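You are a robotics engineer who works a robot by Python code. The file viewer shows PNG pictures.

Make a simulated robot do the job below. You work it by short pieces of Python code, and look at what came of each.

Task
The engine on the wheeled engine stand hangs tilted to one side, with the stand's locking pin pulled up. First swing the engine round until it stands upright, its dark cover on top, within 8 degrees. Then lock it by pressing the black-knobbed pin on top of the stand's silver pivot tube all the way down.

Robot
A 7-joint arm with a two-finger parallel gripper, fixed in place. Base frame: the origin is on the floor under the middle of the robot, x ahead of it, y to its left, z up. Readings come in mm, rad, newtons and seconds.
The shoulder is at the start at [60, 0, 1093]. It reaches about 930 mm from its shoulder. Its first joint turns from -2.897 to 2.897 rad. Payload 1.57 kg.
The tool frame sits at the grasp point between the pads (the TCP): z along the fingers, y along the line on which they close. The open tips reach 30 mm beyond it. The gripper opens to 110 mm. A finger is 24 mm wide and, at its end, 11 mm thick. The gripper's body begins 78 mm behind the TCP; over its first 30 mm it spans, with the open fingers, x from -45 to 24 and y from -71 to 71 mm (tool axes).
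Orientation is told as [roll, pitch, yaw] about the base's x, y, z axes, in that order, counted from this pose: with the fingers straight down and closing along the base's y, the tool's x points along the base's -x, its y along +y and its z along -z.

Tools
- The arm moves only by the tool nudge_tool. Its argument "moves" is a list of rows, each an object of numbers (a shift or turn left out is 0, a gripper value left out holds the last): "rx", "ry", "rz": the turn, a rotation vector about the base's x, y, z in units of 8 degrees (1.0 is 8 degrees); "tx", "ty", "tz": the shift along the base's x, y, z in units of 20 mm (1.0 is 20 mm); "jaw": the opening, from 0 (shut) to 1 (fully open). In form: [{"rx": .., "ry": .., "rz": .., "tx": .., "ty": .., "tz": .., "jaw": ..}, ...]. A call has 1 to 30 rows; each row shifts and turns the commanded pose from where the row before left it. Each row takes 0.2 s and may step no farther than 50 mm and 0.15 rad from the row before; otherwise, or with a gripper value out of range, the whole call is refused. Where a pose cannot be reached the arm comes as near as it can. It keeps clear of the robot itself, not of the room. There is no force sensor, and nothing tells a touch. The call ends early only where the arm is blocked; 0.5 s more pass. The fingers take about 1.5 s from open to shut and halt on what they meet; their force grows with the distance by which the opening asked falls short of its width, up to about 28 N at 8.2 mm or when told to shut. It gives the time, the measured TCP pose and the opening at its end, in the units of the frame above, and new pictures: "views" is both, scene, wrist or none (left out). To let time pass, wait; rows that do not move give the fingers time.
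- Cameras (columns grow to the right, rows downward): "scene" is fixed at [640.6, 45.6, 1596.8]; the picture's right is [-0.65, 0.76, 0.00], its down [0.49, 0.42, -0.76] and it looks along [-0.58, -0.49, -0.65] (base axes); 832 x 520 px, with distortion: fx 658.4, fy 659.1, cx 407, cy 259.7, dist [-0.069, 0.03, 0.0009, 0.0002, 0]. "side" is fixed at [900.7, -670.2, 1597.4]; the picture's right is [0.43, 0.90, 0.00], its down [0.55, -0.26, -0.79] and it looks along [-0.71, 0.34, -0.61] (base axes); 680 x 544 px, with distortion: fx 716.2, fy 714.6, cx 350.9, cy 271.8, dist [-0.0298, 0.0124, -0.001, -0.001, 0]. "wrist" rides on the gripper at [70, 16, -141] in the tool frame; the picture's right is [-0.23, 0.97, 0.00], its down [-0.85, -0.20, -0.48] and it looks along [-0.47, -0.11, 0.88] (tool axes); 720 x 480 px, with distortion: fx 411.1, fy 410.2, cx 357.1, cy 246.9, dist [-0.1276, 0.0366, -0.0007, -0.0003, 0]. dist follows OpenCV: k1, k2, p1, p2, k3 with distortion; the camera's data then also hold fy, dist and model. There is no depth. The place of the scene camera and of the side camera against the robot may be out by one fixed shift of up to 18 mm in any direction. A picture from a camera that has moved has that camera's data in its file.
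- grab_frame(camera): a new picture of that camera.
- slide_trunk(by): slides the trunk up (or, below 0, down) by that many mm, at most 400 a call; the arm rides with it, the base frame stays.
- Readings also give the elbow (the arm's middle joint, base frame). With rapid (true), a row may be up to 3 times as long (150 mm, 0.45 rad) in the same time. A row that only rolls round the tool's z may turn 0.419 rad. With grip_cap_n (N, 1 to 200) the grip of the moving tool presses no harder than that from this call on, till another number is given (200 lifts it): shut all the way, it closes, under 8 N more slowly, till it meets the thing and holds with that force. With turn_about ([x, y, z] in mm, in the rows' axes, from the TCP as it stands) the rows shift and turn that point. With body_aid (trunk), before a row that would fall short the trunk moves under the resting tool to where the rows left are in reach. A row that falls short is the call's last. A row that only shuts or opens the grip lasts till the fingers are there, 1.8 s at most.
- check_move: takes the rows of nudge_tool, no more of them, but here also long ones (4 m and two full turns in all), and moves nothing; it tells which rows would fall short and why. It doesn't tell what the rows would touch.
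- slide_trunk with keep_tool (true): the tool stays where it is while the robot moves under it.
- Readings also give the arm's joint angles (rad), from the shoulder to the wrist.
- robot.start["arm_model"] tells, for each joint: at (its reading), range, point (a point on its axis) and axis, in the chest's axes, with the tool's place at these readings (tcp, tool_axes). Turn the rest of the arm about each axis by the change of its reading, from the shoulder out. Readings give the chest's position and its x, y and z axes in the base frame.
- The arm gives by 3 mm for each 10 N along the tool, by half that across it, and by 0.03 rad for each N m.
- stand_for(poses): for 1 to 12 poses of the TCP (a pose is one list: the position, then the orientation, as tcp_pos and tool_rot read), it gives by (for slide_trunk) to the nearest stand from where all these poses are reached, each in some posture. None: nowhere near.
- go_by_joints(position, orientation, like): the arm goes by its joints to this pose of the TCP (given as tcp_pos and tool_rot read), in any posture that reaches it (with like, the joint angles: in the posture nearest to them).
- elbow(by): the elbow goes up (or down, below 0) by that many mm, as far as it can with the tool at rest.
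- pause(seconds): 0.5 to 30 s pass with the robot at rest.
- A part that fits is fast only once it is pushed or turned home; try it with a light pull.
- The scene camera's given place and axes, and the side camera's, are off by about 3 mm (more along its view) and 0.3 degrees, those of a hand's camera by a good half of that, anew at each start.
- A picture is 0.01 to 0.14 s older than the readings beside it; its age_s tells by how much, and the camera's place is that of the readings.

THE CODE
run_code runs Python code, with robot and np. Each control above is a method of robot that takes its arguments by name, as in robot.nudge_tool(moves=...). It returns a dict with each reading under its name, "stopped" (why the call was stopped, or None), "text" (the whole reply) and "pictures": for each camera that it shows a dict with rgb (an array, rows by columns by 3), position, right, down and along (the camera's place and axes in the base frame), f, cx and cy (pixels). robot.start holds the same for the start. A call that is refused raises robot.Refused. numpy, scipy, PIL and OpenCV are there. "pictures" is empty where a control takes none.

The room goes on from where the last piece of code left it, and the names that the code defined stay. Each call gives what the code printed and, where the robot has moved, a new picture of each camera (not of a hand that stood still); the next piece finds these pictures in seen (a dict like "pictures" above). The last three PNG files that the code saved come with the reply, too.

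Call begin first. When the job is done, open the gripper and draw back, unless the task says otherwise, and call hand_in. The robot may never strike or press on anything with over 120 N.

Request:
begin()

```text
The code runs in /workdir/runs/start0.
t: 0.0
tcp_pos: [278.5, -335.1, 1239.8]
tool_rot: [-0.001, 0.001, -0.002]
opening: 109.9
joint angles: [0.993, -0.136, 0.278, 1.297, 0.0, 1.703, -0.991]
elbow: [81.8, -33.8, 1399.9]
trunk travel left (down, up): [-500.0, 90.0]
chest position: [-0.4, -0.4, 1092.4]
chest axes: [[1.0, -0.0004, 0.0], [0.0004, 1.0, 0.0], [0.0, 0.0, 1.0]]
at 0 s; pictures: scene, wrist, side
```

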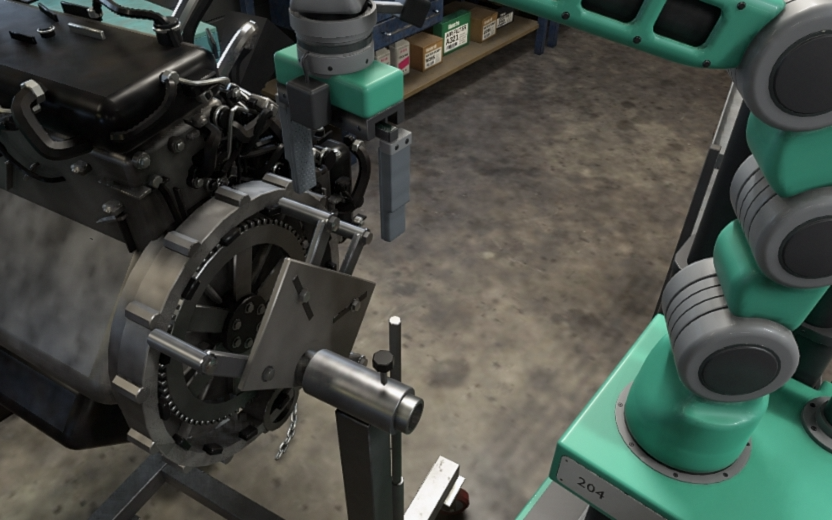

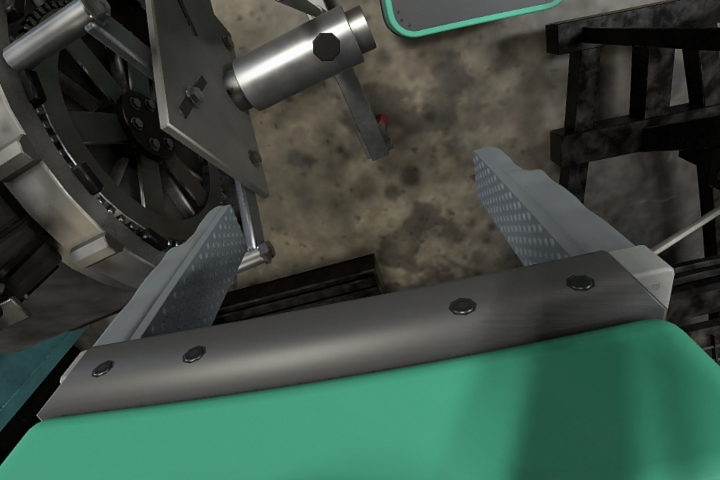

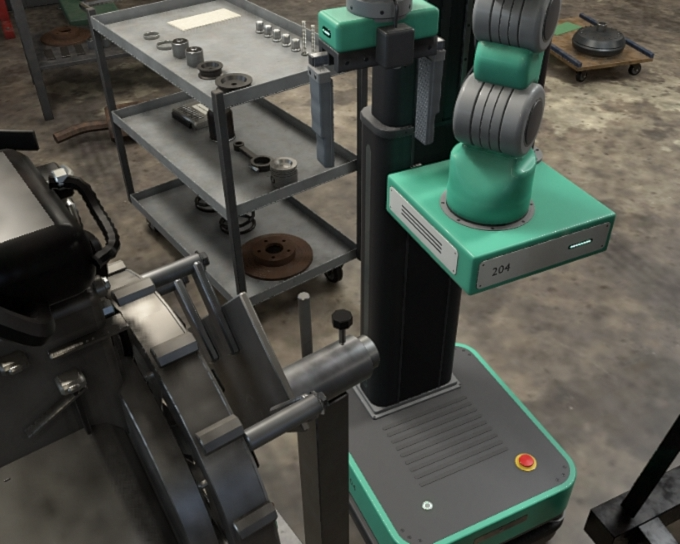

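```python
import numpy as np, cv2
from PIL import Image
st=robot.start
print(st.keys())
for k,v in st.items():
    if k!='pictures': print(k, v)
for n,p in st['pictures'].items():
    print(n,{k:v for k,v in p.items() if k!='rgb'}, p['rgb'].shape)
    im=Image.fromarray(p['rgb']); im=im.resize((im.width*2,im.height*2),Image.LANCZOS); im.save(f'{n}0.png')
```

```text
dict_keys(['stopped', 'text', 't', 'tcp_pos', 'tool_rot', 'opening', 'joint angles', 'elbow', 'trunk travel left (down, up)', 'chest position', 'chest axes', 'pictures', 'arm_model'])
stopped None
text t: 0.0
tcp_pos: [278.5, -335.1, 1239.8]
tool_rot: [-0.001, 0.001, -0.002]
opening: 109.9
joint angles: [0.993, -0.136, 0.278, 1.297, 0.0, 1.703, -0.991]
elbow: [81.8, -33.8, 1399.9]
trunk travel left (down, up): [-500.0, 90.0]
chest position: [-0.4, -0.4, 1092.4]
chest axes: [[1.0, -0.0004, 0.0], [0.0004, 1.0, 0.0], [0.0, 0.0, 1.0]]
t 0.0
tcp_pos [278.5, -335.1, 1239.8]
tool_rot [-0.001, 0.001, -0.002]
opening 109.9
joint angles [0.993, -0.136, 0.278, 1.297, 0.0, 1.703, -0.991]
elbow [81.8, -33.8, 1399.9]
trunk travel left (down, up) [-500.0, 90.0]
chest position [-0.4, -0.4, 1092.4]
chest axes [[1.0, -0.0004, 0.0], [0.0004, 1.0, 0.0], [0.0, 0.0, 1.0]]
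arm_model {'at': [0.99239, -0.13579, 0.27751, 1.29608, 0.0, 1.70362, -0.99205], 'range': [[-2.86234, 2.86234], [-1.46608, 2.05949], [-0.45379, 1.65806], [0.03491, 2.56563], [-1.46608, 1.46608], [-2.00713, 2.00713], [-3.00197, 3.00197]], 'point': [[60.0, 0.0, -164.0], [60.0, 0.0, 0.1], [48.5, 17.7, 155.0], [80.6, -31.5, 304.6], [236.6, -270.5, 380.2], [278.5, -334.6, 390.4], [278.5, -334.6, 320.4]], 'axis': [[0.0, 0.0, -1.0], [0.8374, 0.5466, 0.0], [0.8374, 0.5466, 0.0], [0.8374, 0.5466, 0.0], [0.0724, -0.1109, -0.9912], [0.8373, 0.5467, 0.0], [0.0, 0.0, -1.0]], 'slides': [False, False, False, False, False, False, False], 'tcp': [278.5, -334.7, 147.4], 'tool_axes': [[-1.0, 0.0003, 0.0], [0.0003, 1.0, 0.0], [0.0, 0.0, -1.0]]}
scene {'position': array([ 640.6,   45.6, 1596.8]), 'right': array([-0.6466,  0.7628,  0.    ]), 'down': array([ 0.494 ,  0.4187, -0.762 ]), 'along': array([-0.5813, -0.4927, -0.6476]), 'f': 658.4, 'cx': 407.0, 'cy': 259.7, 'fy': 659.1, 'dist': array([-0.069 ,  0.03  ,  0.0009,  0.0002,  0.    ]), 'model': 'radial', 'age_s': 0.023} (520, 832, 3)
wrist {'position': array([ 208.7, -317.6, 1380.4]), 'right': array([ 2.276e-01,  9.738e-01, -2.000e-04]), 'down': array([ 0.8552, -0.1997,  0.4784]), 'along': array([ 0.4658, -0.109 , -0.8782]), 'f': 411.1, 'cx': 357.1, 'cy': 246.9, 'fy': 410.2, 'dist': array([-0.1276,  0.0366, -0.0007, -0.0003,  0.    ]), 'model': 'radial', 'age_s': 0.016} (480, 720, 3)
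side {'position': array([ 900.7, -670.2, 1597.4]), 'right': array([0.4301, 0.9028, 0.    ]), 'down': array([ 0.552 , -0.263 , -0.7913]), 'along': array([-0.7144,  0.3404, -0.6114]), 'f': 716.2, 'cx': 350.9, 'cy': 271.8, 'fy': 714.6, 'dist': array([-0.0298,  0.0124, -0.001 , -0.001 ,  0.    ]), 'model': 'radial', 'age_s': 0.043} (544, 680, 3)
at 0 s; pictures: scene0.png, wrist0.png, side0.png
```

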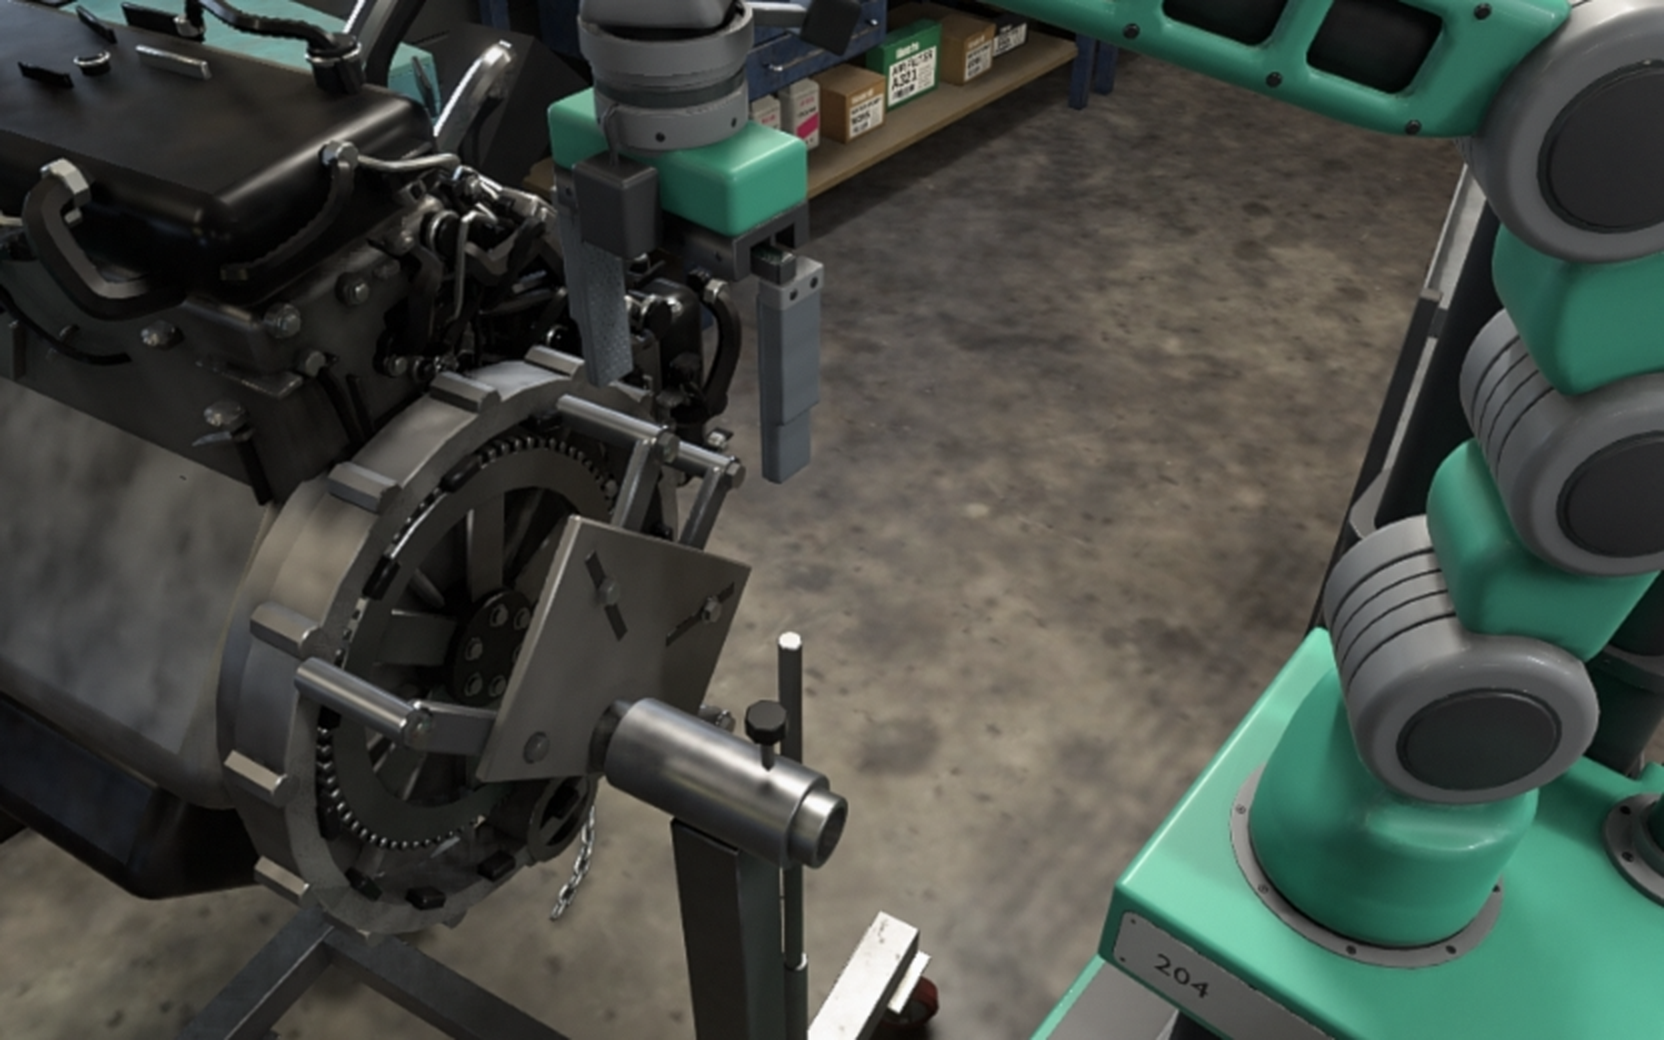

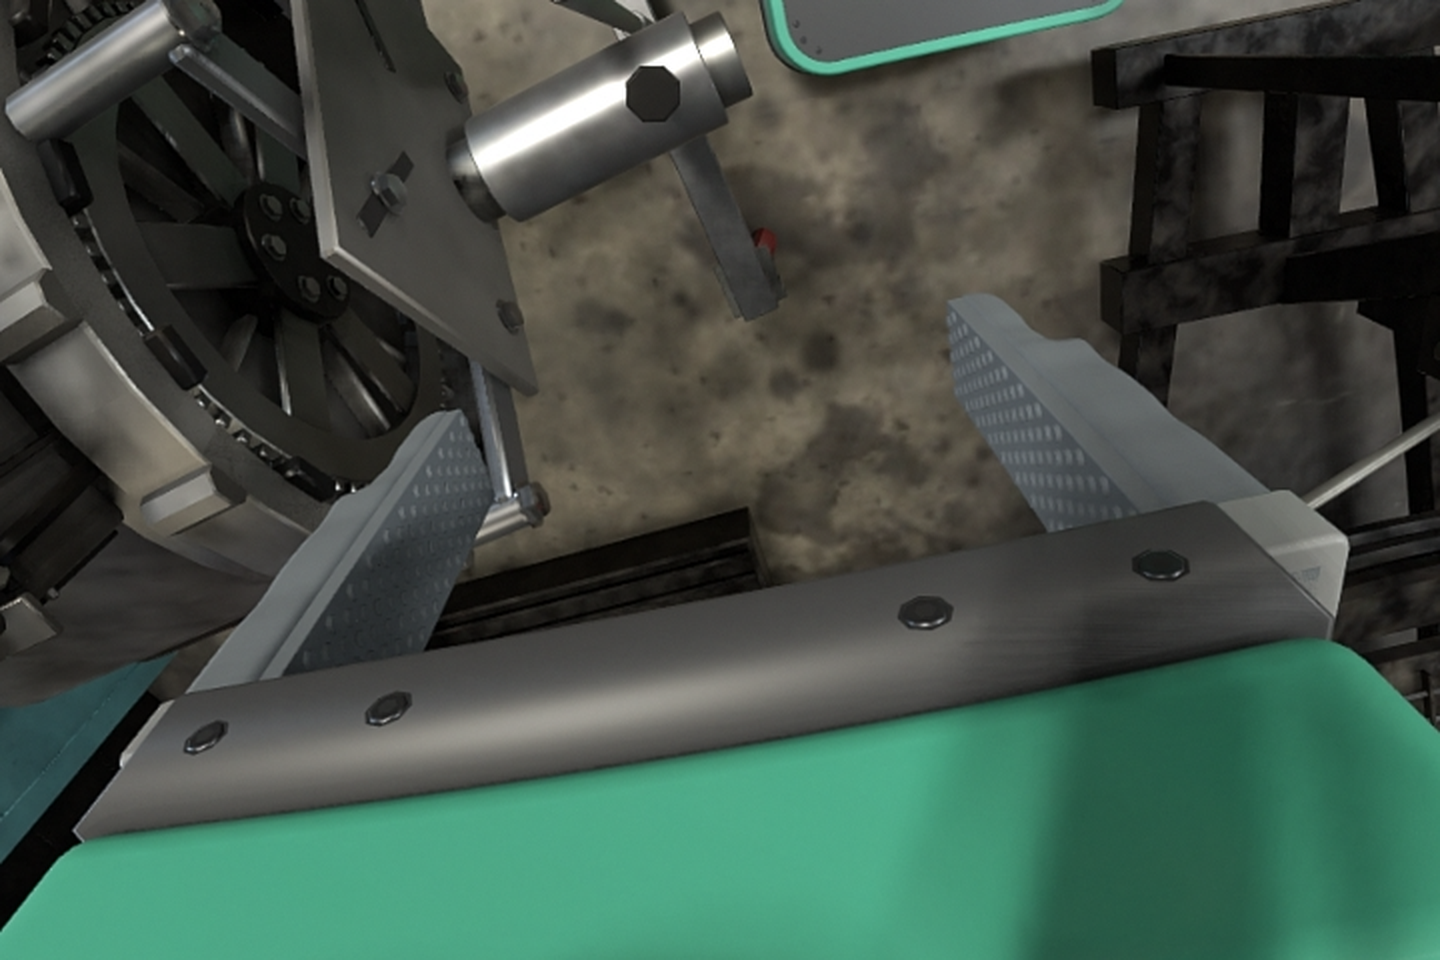

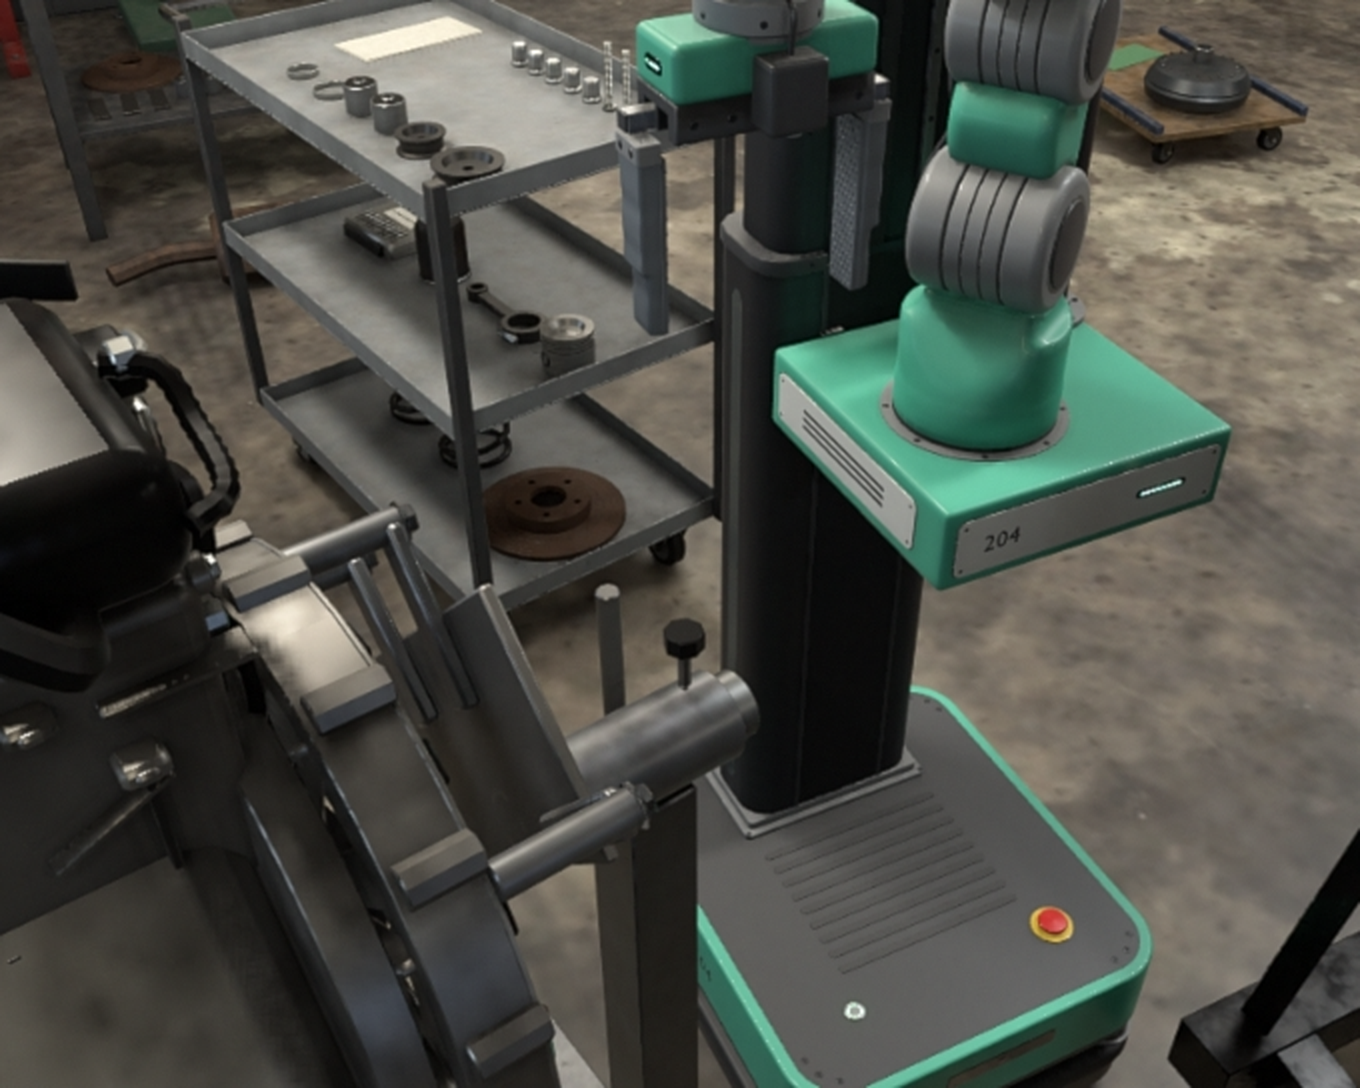

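```python
P0=st['pictures']
def Kof(p): return np.array([[p['f'],0,p['cx']],[0,p.get('fy',p['f']),p['cy']],[0,0,1.]])
def ray(p,uv):
    x=cv2.undistortPointsIter(np.array([[uv]],float),Kof(p),np.array(p['dist'],float),None,None,(3,100,1e-9))[0,0]
    d=x[0]*np.array(p['right'])+x[1]*np.array(p['down'])+np.array(p['along'])
    return np.array(p['position'],float), d/np.linalg.norm(d)
def proj(p,X):
    X=np.atleast_2d(np.array(X,float))-p['position']
    Rm=np.array([p['right'],p['down'],p['along']])
    Xc=X@Rm.T
    uv,_=cv2.projectPoints(Xc,np.zeros(3),np.zeros(3),Kof(p),np.array(p['dist'],float))
    return uv[:,0,:]
def tri(obs):
    A=np.zeros((3,3));b=np.zeros(3);rs=[]
    for p,uv in obs:
        o,d=ray(p,uv); M=np.eye(3)-np.outer(d,d);A+=M;b+=M@o;rs.append((o,M))
    X=np.linalg.solve(A,b)
    return X.round(1),[round(float(np.linalg.norm(M@(X-o))),1) for o,M in rs]
def h(u,v,s=2): return ((u+.5)/s-.5,(v+.5)/s-.5)
S,W,D=P0['scene'],P0['wrist'],P0['side']
print('knob',tri([(S,h(765,716)),(W,h(653,94)),(D,h(684,632))]))
print('knob SD',tri([(S,h(765,716)),(D,h(684,632))]))
print('plate top',tri([(S,h(578,517)),(W,h(333,250)),(D,h(490,586))]))
print('plate left',tri([(S,h(484,780)),(W,h(537,392))]))
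print('bolt near',tri([(S,h(418,722)),(W,h(535,503)),(D,h(643,803))]))
print('bolt top',tri([(S,h(666,445)),(W,h(200,15)),(D,h(407,517))]))
print('rod top',tri([(S,h(790,640)),(D,h(608,593))]))
print('tube end',tri([(S,h(828,828)),(D,h(745,705))]))
print('fingers',tri([(S,h(787,475)),(D,h(852,282))]),tri([(S,h(610,378)),(D,h(654,328))]))
```

```text
knob (array([ 216.1, -354.3,  934.2]), [3.2, 3.2, 4.1])
knob SD (array([ 216.1, -356.1,  934.3]), [3.3, 3.3])
plate top (array([ 238.8, -493.9, 1042.1]), [2.8, 5.4, 4.2])
plate left (array([ 365. , -468.4,  910.8]), [2.9, 2.9])
bolt near (array([ 397.9, -466. ,  996.6]), [4.6, 5.3, 1.1])
bolt top (array([ 137.6, -515.9, 1032. ]), [2.4, 7.2, 6.5])
rod top (array([ 154.2, -388.4,  935.6]), [2.6, 2.6])
tube end (array([ 211. , -306.6,  843.1]), [1.0, 1.0])
fingers (array([ 278. , -277.5, 1216.5]), [3.8, 3.8]) (array([ 276.9, -400.2, 1216.2]), [3.2, 3.2])
at 0 s; pictures: none, as the robot has not moved
```

```python
from scipy.spatial.transform import Rotation as Rot
R0=np.diag([-1.,1,-1])
def Rof(rpy): return Rot.from_euler('xyz',rpy).as_matrix()@R0
def rpyof(R): return Rot.from_matrix(R@R0.T).as_euler('xyz')
cur={'p':np.array(st['tcp_pos']),'R':Rof([0,0,0]),'jaw':1.0}
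last=st
def mkrows(p0,R0_,p1,R1,step=30,astep=0.1,jaw=None):
    dp=np.array(p1,float)-p0; rv=Rot.from_matrix(R1@R0_.T).as_rotvec()
    n=int(max(1,np.ceil(np.linalg.norm(dp)/step),np.ceil(np.linalg.norm(rv)/astep)))
    r=dict(tx=dp[0]/n/20,ty=dp[1]/n/20,tz=dp[2]/n/20,rx=np.degrees(rv[0])/n/8,ry=np.degrees(rv[1])/n/8,rz=np.degrees(rv[2])/n/8)
    r={k:float(v) for k,v in r.items()}
    if jaw is not None: r['jaw']=float(jaw)
    return [dict(r) for _ in range(n)]
def show(r):
    print('t',r['t'],'tcp',r['tcp_pos'],'rot',r['tool_rot'],'open',r['opening'],'stopped',r['stopped'],'q',r['joint angles'],'elbow',r['elbow'])
def goto(p,R=None,step=30,astep=0.1,jaw=None,views='none',check=True,**kw):
    global last
    R=cur['R'] if R is None else R
    rows=mkrows(cur['p'],cur['R'],p,R,step,astep,jaw)
    assert len(rows)<=30,len(rows)
    r=robot.nudge_tool(moves=rows,views=views,**kw)
    cur['p']=np.array(p,float);cur['R']=R
    last=r;show(r)
    if r['stopped']: print(r['text'])
    return r
def chk(p,R=None,step=30,astep=0.1):
    R=cur['R'] if R is None else R
    print(robot.check_move(moves=mkrows(cur['p'],cur['R'],p,R,step,astep))['text'])
def save(p,name,s=2,box=None,gamma=1.0):
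    a=p['rgb']
    if gamma!=1: a=(255*(a/255.)**gamma).astype(np.uint8)
    im=Image.fromarray(a)
    if box: im=im.crop(box)
    im.resize((im.width*s,im.height*s),Image.LANCZOS).save(name)
print('cover corner',tri([(S,h(215,200)),(D,h(110,455))]))
print('hose bolt',tri([(S,h(340,155)),(D,h(120,348))]))
print('hose bolt2',tri([(S,h(340,45)),(D,h(120,348))]))
print('bolt',tri([(S,h(283,320)),(D,h(200,572))]))
print('bolt',tri([(S,h(222,415)),(D,h(140,765))]))
chk([330,-250,1260],Rof([-0.6,0,0]))
chk([300,-200,1150],Rof([-0.9,0,0]))
```

```text
cover corner (array([ 330.5, -680.6, 1248.4]), [3.0, 3.0])
hose bolt (array([ 253. , -663.8, 1255.3]), [4.6, 4.6])
hose bolt2 (array([ 247.4, -667.2, 1288.3]), [27.4, 27.4])
bolt (array([ 321.5, -657.6, 1169.7]), [2.3, 2.3])
bolt (array([ 358. , -707.9, 1094.4]), [2.8, 2.8])
would fall short: row 6 (row 6: the arm would meet the robot's body; short by 17.0 mm and 0.105 rad; the last pose is in reach with the trunk moved by 50.0 mm; with body_aid the robot looks for a place from which the rows are in reach)
would fall short: row 4, 5, 6, 7, 8, 9 (row 4: the arm would meet the robot's body; short by 15.0 mm and 0.087 rad; another posture of the arm reaches the last pose; with body_aid the robot looks for a place from which the rows are in reach)
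at 0 s; pictures: scene, wrist, side
```

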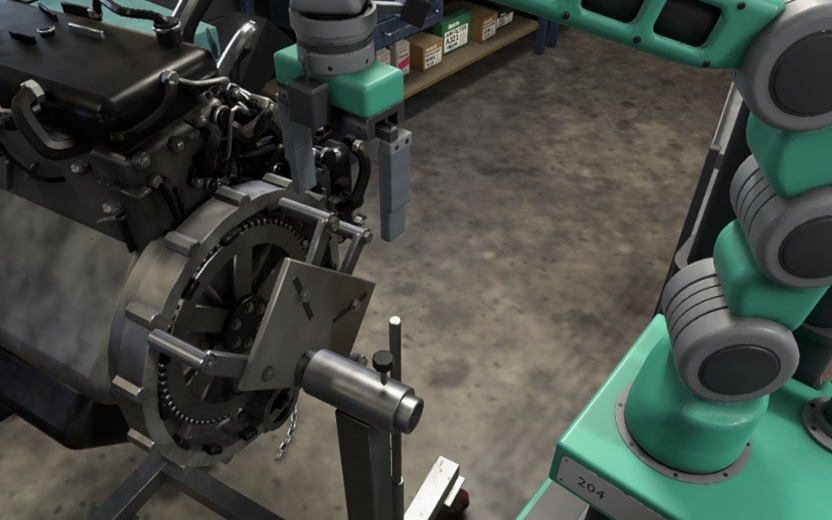

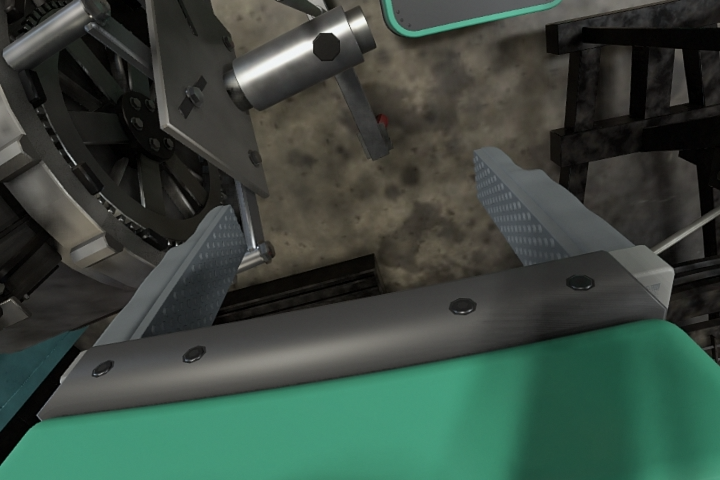

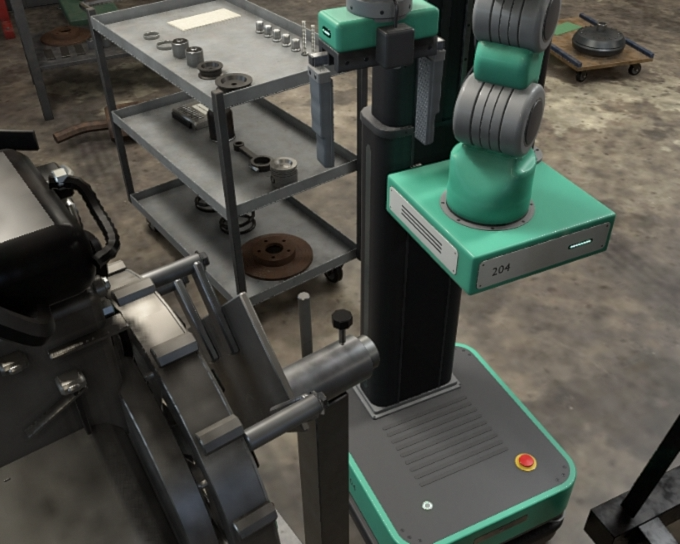

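```python
chk([290,-340,1340],Rof([0,0,0]))
chk([290,-380,1340],Rof([-0.6,0,0]))
chk([290,-420,1340],Rof([-0.8,0,0]))
chk([290,-380,1340],Rof([-0.6,0,-0.8]))
```

```text
every row is in reach
every row is in reach
would fall short: row 7, 8 (row 7: joint 4, 5 at its end (1 is at the shoulder); short by 8.0 mm and 0.052 rad; another posture of the arm reaches the last pose; with body_aid the robot looks for a place from which the rows are in reach)
would fall short: row 7, 8, 9, 10 (row 7: the arm would meet the robot's body; short by 9.0 mm and 0.087 rad; no clear posture reaches the last pose from here; it does with the tool turned by [0.017, -0.244, 0.105] rad about the base axes; with body_aid the robot looks for a place from which the rows are in reach)
at 0 s; pictures: scene, wrist, side
```

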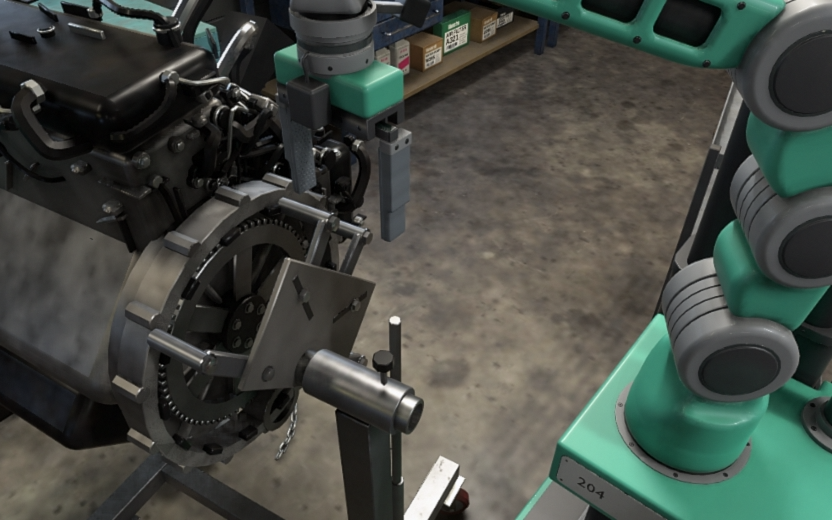

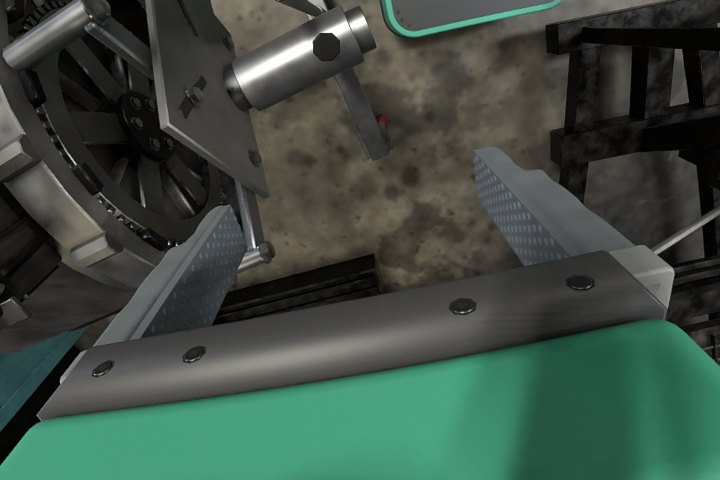

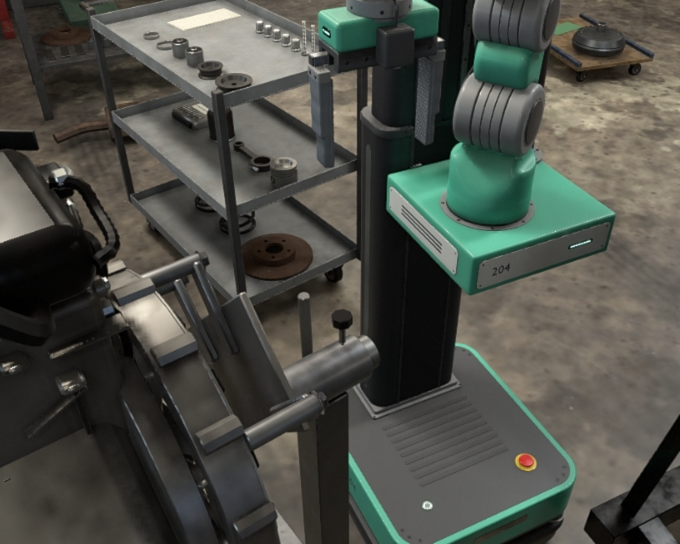

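```python
r=goto([290,-380,1340],Rof([-0.6,0,0]),views='both')
W1=r['pictures']['wrist']; print(r['pictures'].keys())
save(W1,'w1.png',gamma=0.7)
```

```text
t 1.9 tcp [290.5, -380.2, 1343.9] rot [-0.599, -0.003, 0.001] open 109.9 stopped None q [1.045, -0.209, 0.843, 0.342, -1.365, 1.864, 0.234] elbow [105.1, -77.2, 1339.2]
dict_keys(['scene', 'wrist'])
at 2 s; pictures: scene, wrist, side, w1.png
```

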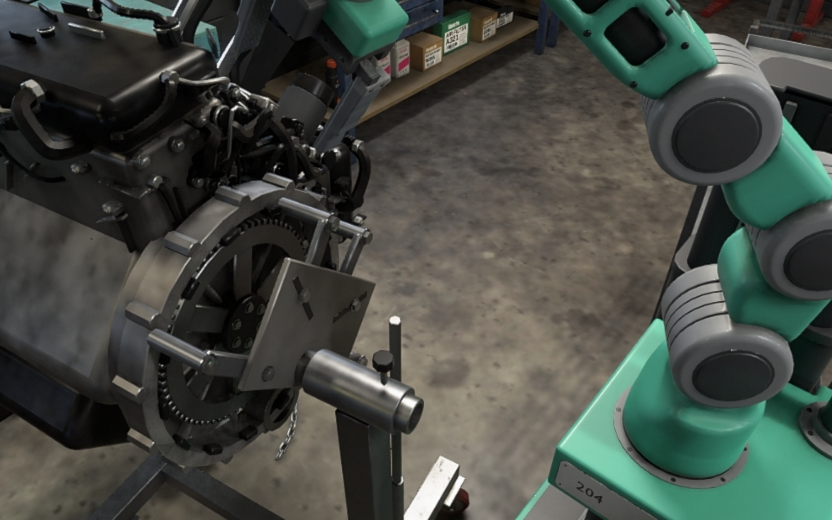

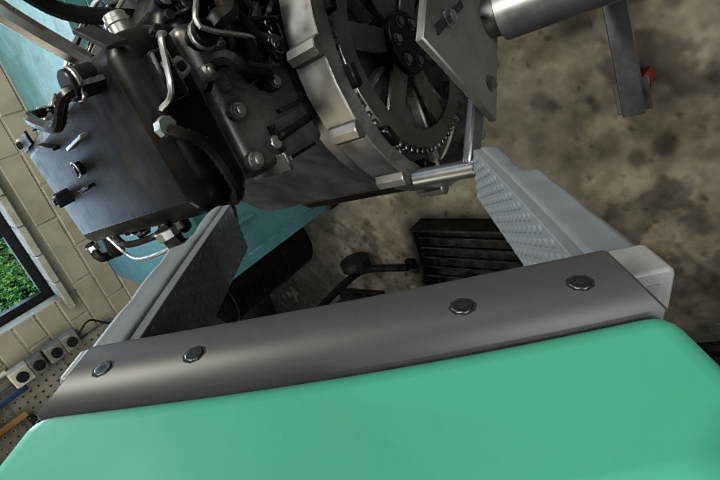

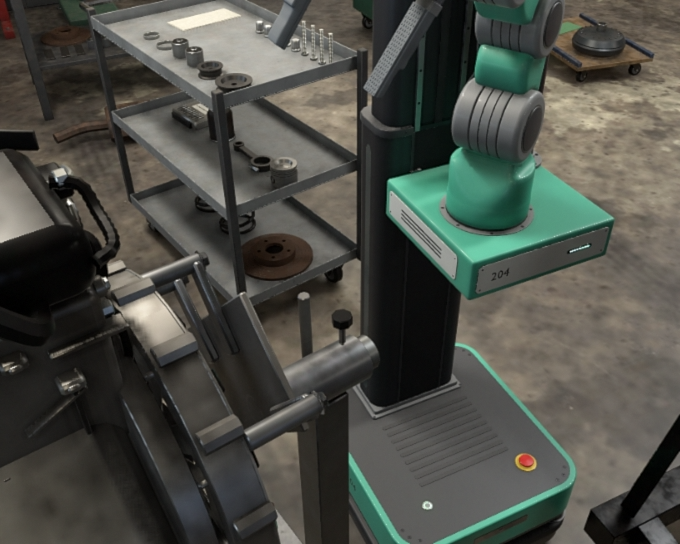

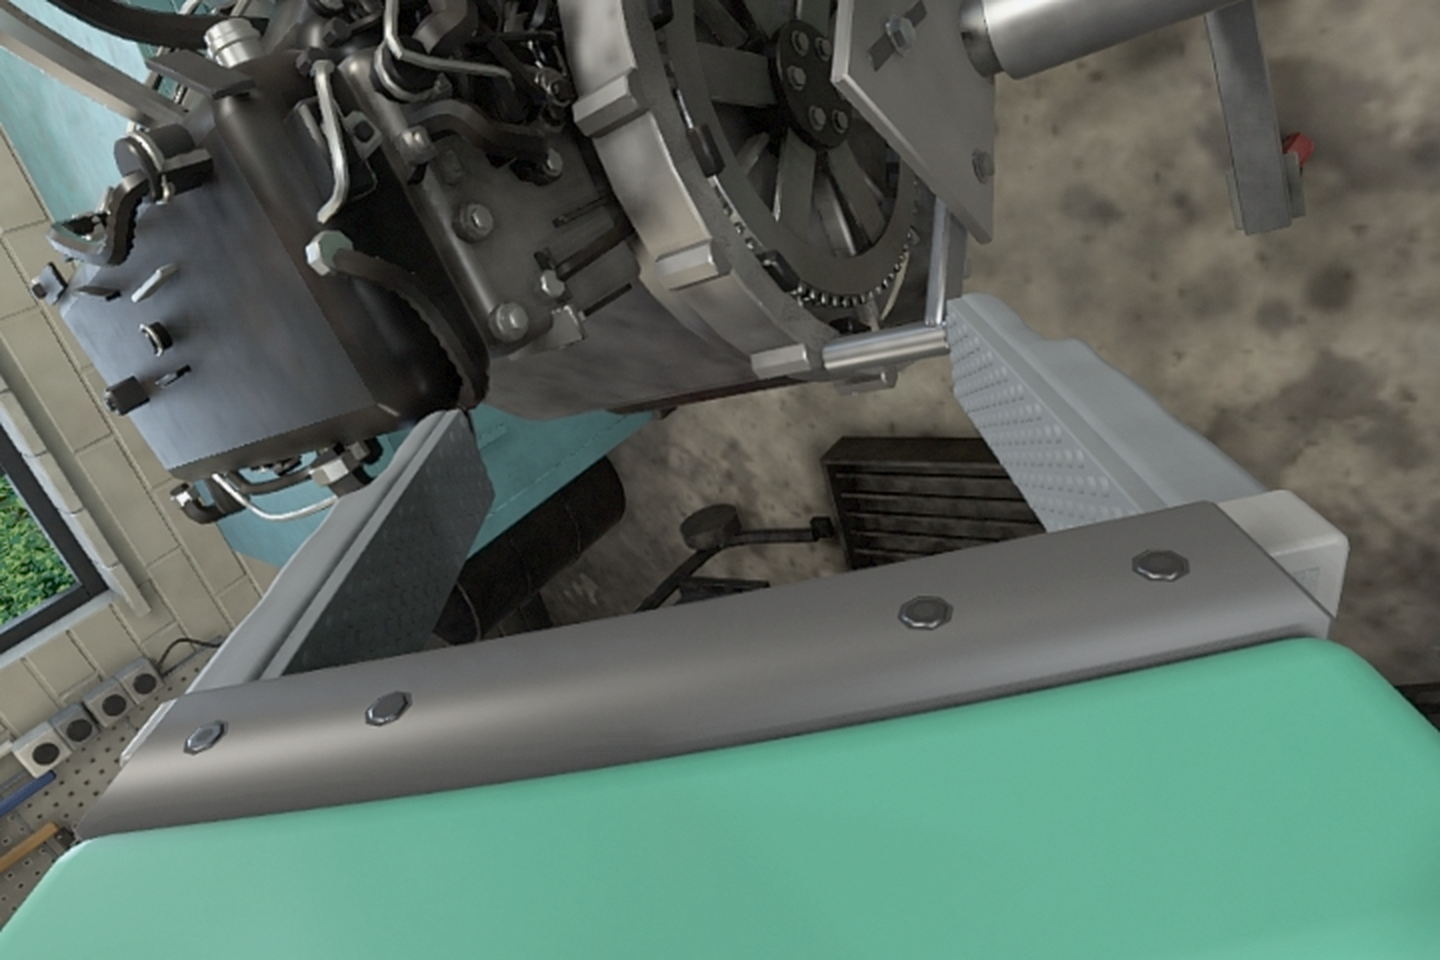

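```python
for p,rpy in [([290,-380,1340],[-0.6,0.4,0]),([330,-380,1340],[-0.6,0.5,0]),([200,-400,1340],[-0.55,0.1,0]),([170,-420,1340],[-0.55,0.1,0]),([350,-330,1250],[-0.7,0.5,0])]:
    print(p,rpy); chk(p,Rof(rpy))
```

```text
[290, -380, 1340] [-0.6, 0.4, 0]
would fall short: row 2, 3, 4 (row 2: the arm would meet the robot's body; short by 0.0 mm and 0.105 rad; no clear posture reaches the last pose from here; it does with the tool turned by [0.052, -0.209, 0.14] rad about the base axes; with body_aid the robot looks for a place from which the rows are in reach)
[330, -380, 1340] [-0.6, 0.5, 0]
would fall short: row 1, 2, 3, 4, 5 (row 1: the arm would meet the robot's body; short by 4.0 mm and 0.052 rad; no clear posture reaches the last pose from here; it does with the tool turned by [0.14, -0.436, 0.262] rad about the base axes; with body_aid the robot looks for a place from which the rows are in reach)
[200, -400, 1340] [-0.55, 0.1, 0]
every row is in reach
[170, -420, 1340] [-0.55, 0.1, 0]
every row is in reach
[350, -330, 1250] [-0.7, 0.5, 0]
would fall short: row 1, 2, 3, 4, 5, 6 (row 1: the arm would meet the robot's body; short by 6.0 mm and 0.035 rad; no clear posture reaches the last pose from here; it does with the tool turned by [-0.105, -0.14, 0.192] rad about the base axes; with body_aid the robot looks for a place from which the rows are in reach)
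at 2 s; pictures: scene, wrist, side
```

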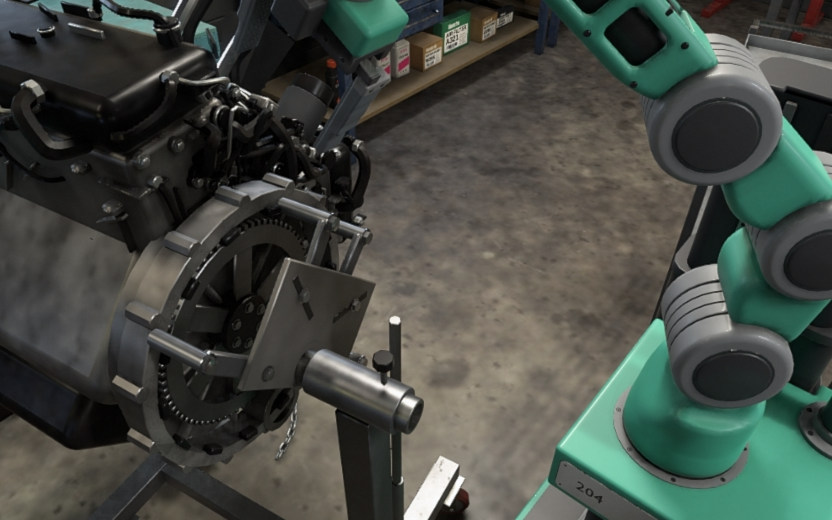

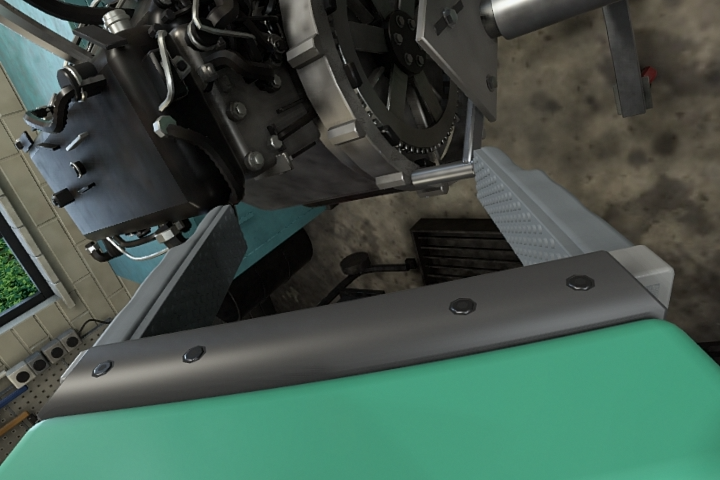

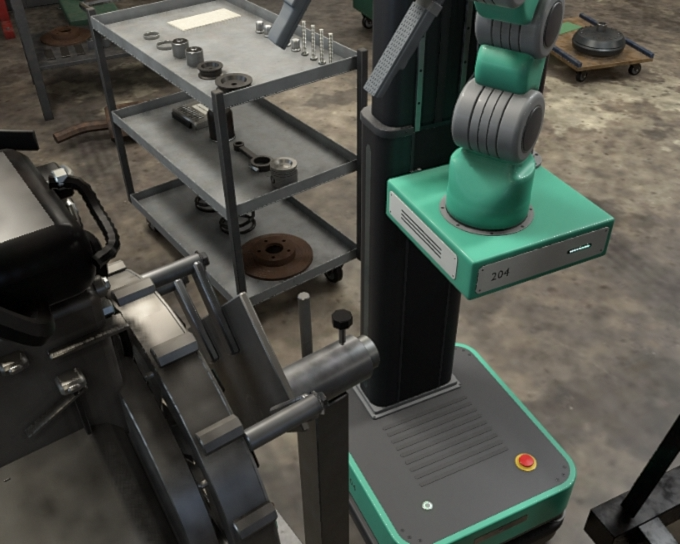

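```python
chk([130,-400,1350],Rof([-0.55,0.1,0]))
r=goto([150,-400,1350],Rof([-0.55,0.1,0]),views='wrist')
W2=r['pictures']['wrist']
save(W2,'w2.png',gamma=0.7)
```

```text
every row is in reach
t 3.3 tcp [147.4, -399.5, 1349.2] rot [-0.546, 0.099, -0.001] open 109.9 stopped None q [1.445, -0.354, 0.747, 0.586, -1.227, 1.73, -0.291] elbow [63.1, -39.2, 1347.3]
at 3 s; pictures: scene, wrist, side, w2.png
```

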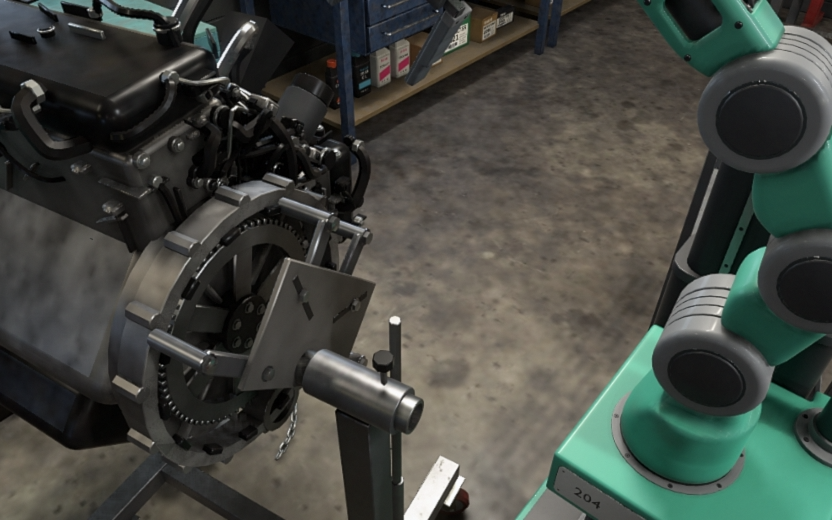

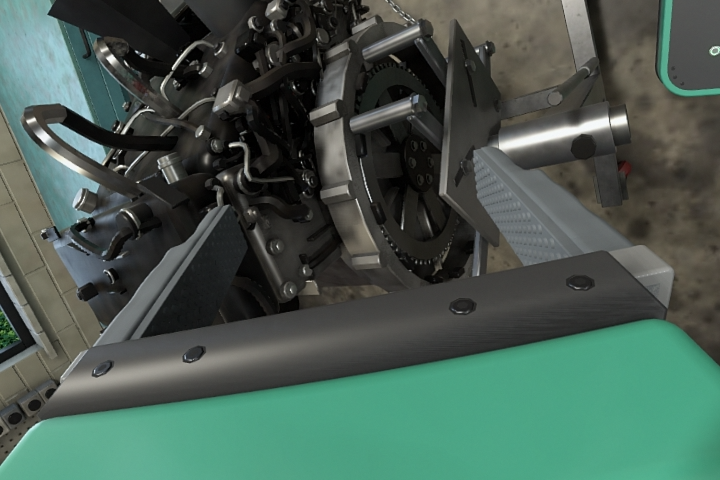

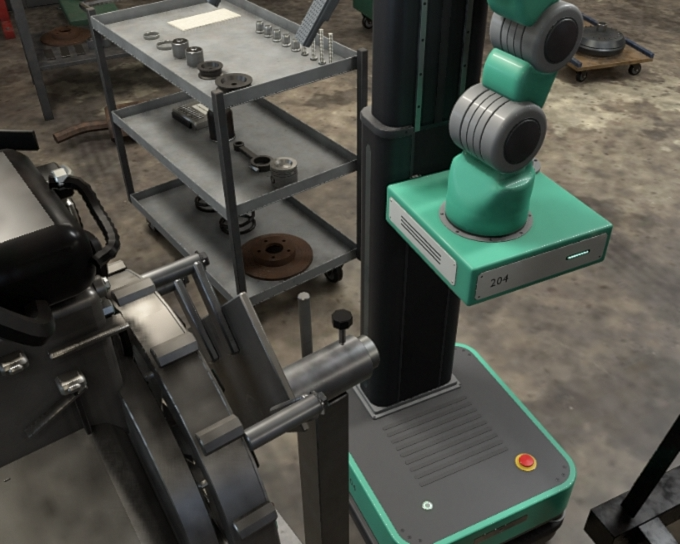

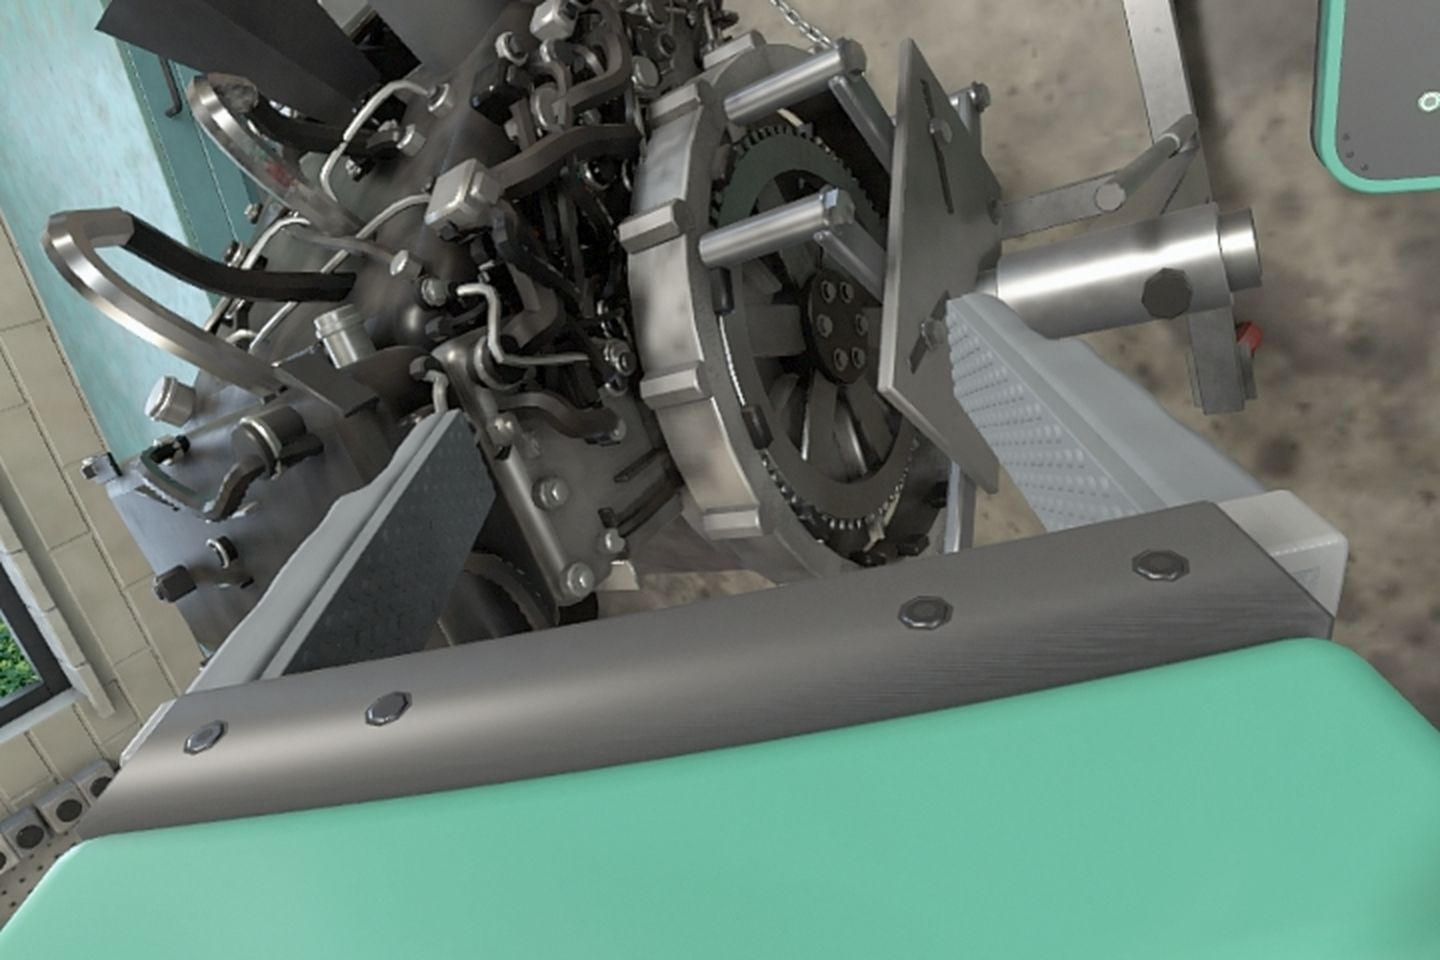

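```python
A,e=tri([(W,h(338,250)),(W1,h(846,78)),(W2,h(890,392))]);print('A',A,e, tri([(S,h(581,517)),(W,h(338,250)),(W1,h(846,78)),(W2,h(890,392))]))
C,e=tri([(W,h(537,392)),(W1,h(990,242)),(W2,h(997,490))]);print('C',C,e,tri([(S,h(487,780)),(W,h(537,392)),(W1,h(990,242)),(W2,h(997,490))]))
B,e=tri([(S,h(750,568)),(W2,h(912,38))]);print('B',B,e)
print('knob',tri([(W,h(653,94)),(W2,h(1166,294))]))
print('boltA',tri([(W,h(392,192)),(W1,h(903,35)),(W2,h(935,333))]))
print('boltC',tri([(W,h(511,317)),(W1,h(984,164)),(S,h(538,747))]))
print('spacer top bolt',tri([(W,h(205,18)),(W2,h(843,205)),(S,h(668,445))]))
print('spacer -x bolt',tri([(W2,h(853,55)),(S,h(735,472))]))
print('spacer low bolt',tri([(W2,h(980,95)),(S,h(722,720))]))
print('spacer +x bolt',tri([(W,h(540,502)),(S,h(418,722))]))
print('head bolt1',tri([(W1,h(510,322)),(W2,h(578,580)),(S,h(285,320))]))
print('head bolt2',tri([(W1,h(477,220)),(W2,h(553,493)),(S,h(355,290))]))
print('hose bolt',tri([(W1,h(323,255)),(S,h(340,155))]))
print('ring',tri([(W1,h(152,335)),(W2,h(222,550)),(S,h(92,62))]))
print('fly',tri([(W,h(272,247)),(W1,h(797,77)),(W2,h(825,325))]))
save(seen['scene'],'s.png',s=3,box=(0,0,440,480),gamma=0.55)
```

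```text
A [ 240.1 -490.  1038.8] [2.2, 0.8, 1.5] (array([ 239.9, -489.1, 1043.3]), [3.6, 3.4, 0.5, 1.0])
C [ 367.2 -471.2  898.8] [1.6, 1.6, 0.2] (array([ 363.8, -468.6,  909.4]), [2.2, 2.3, 1.0, 1.8])
B [  41.3 -531.6  836.3] [2.4, 2.4]
knob (array([ 216.2, -353.6,  917.5]), [1.3, 1.3])
boltA (array([ 227. , -488.7,  960.8]), [1.4, 1.0, 0.4])
boltC (array([ 317.3, -472.2,  898.1]), [2.5, 1.9, 3.1])
spacer top bolt (array([ 137.6, -512.4, 1029.3]), [5.0, 4.0, 5.0])
spacer -x bolt (array([  52.8, -532.3,  946.9]), [2.6, 2.6])
spacer low bolt (array([  87.5, -529.1,  682.4]), [3.5, 3.5])
spacer +x bolt (array([ 398.1, -462.3,  999.4]), [5.9, 5.9])
head bolt1 (array([ 321.1, -654.5, 1164.8]), [1.6, 1.9, 3.5])
head bolt2 (array([ 265.2, -662.5, 1157.7]), [2.4, 1.6, 3.8])
hose bolt (array([ 253.1, -665.8, 1248.2]), [1.5, 1.5])
ring (array([ 285.7, -917.5, 1256.1]), [2.7, 3.2, 3.1])
fly (array([ 241.4, -610.4,  875.5]), [0.6, 0.6, 0.1])
at 3 s; pictures: s.png
```

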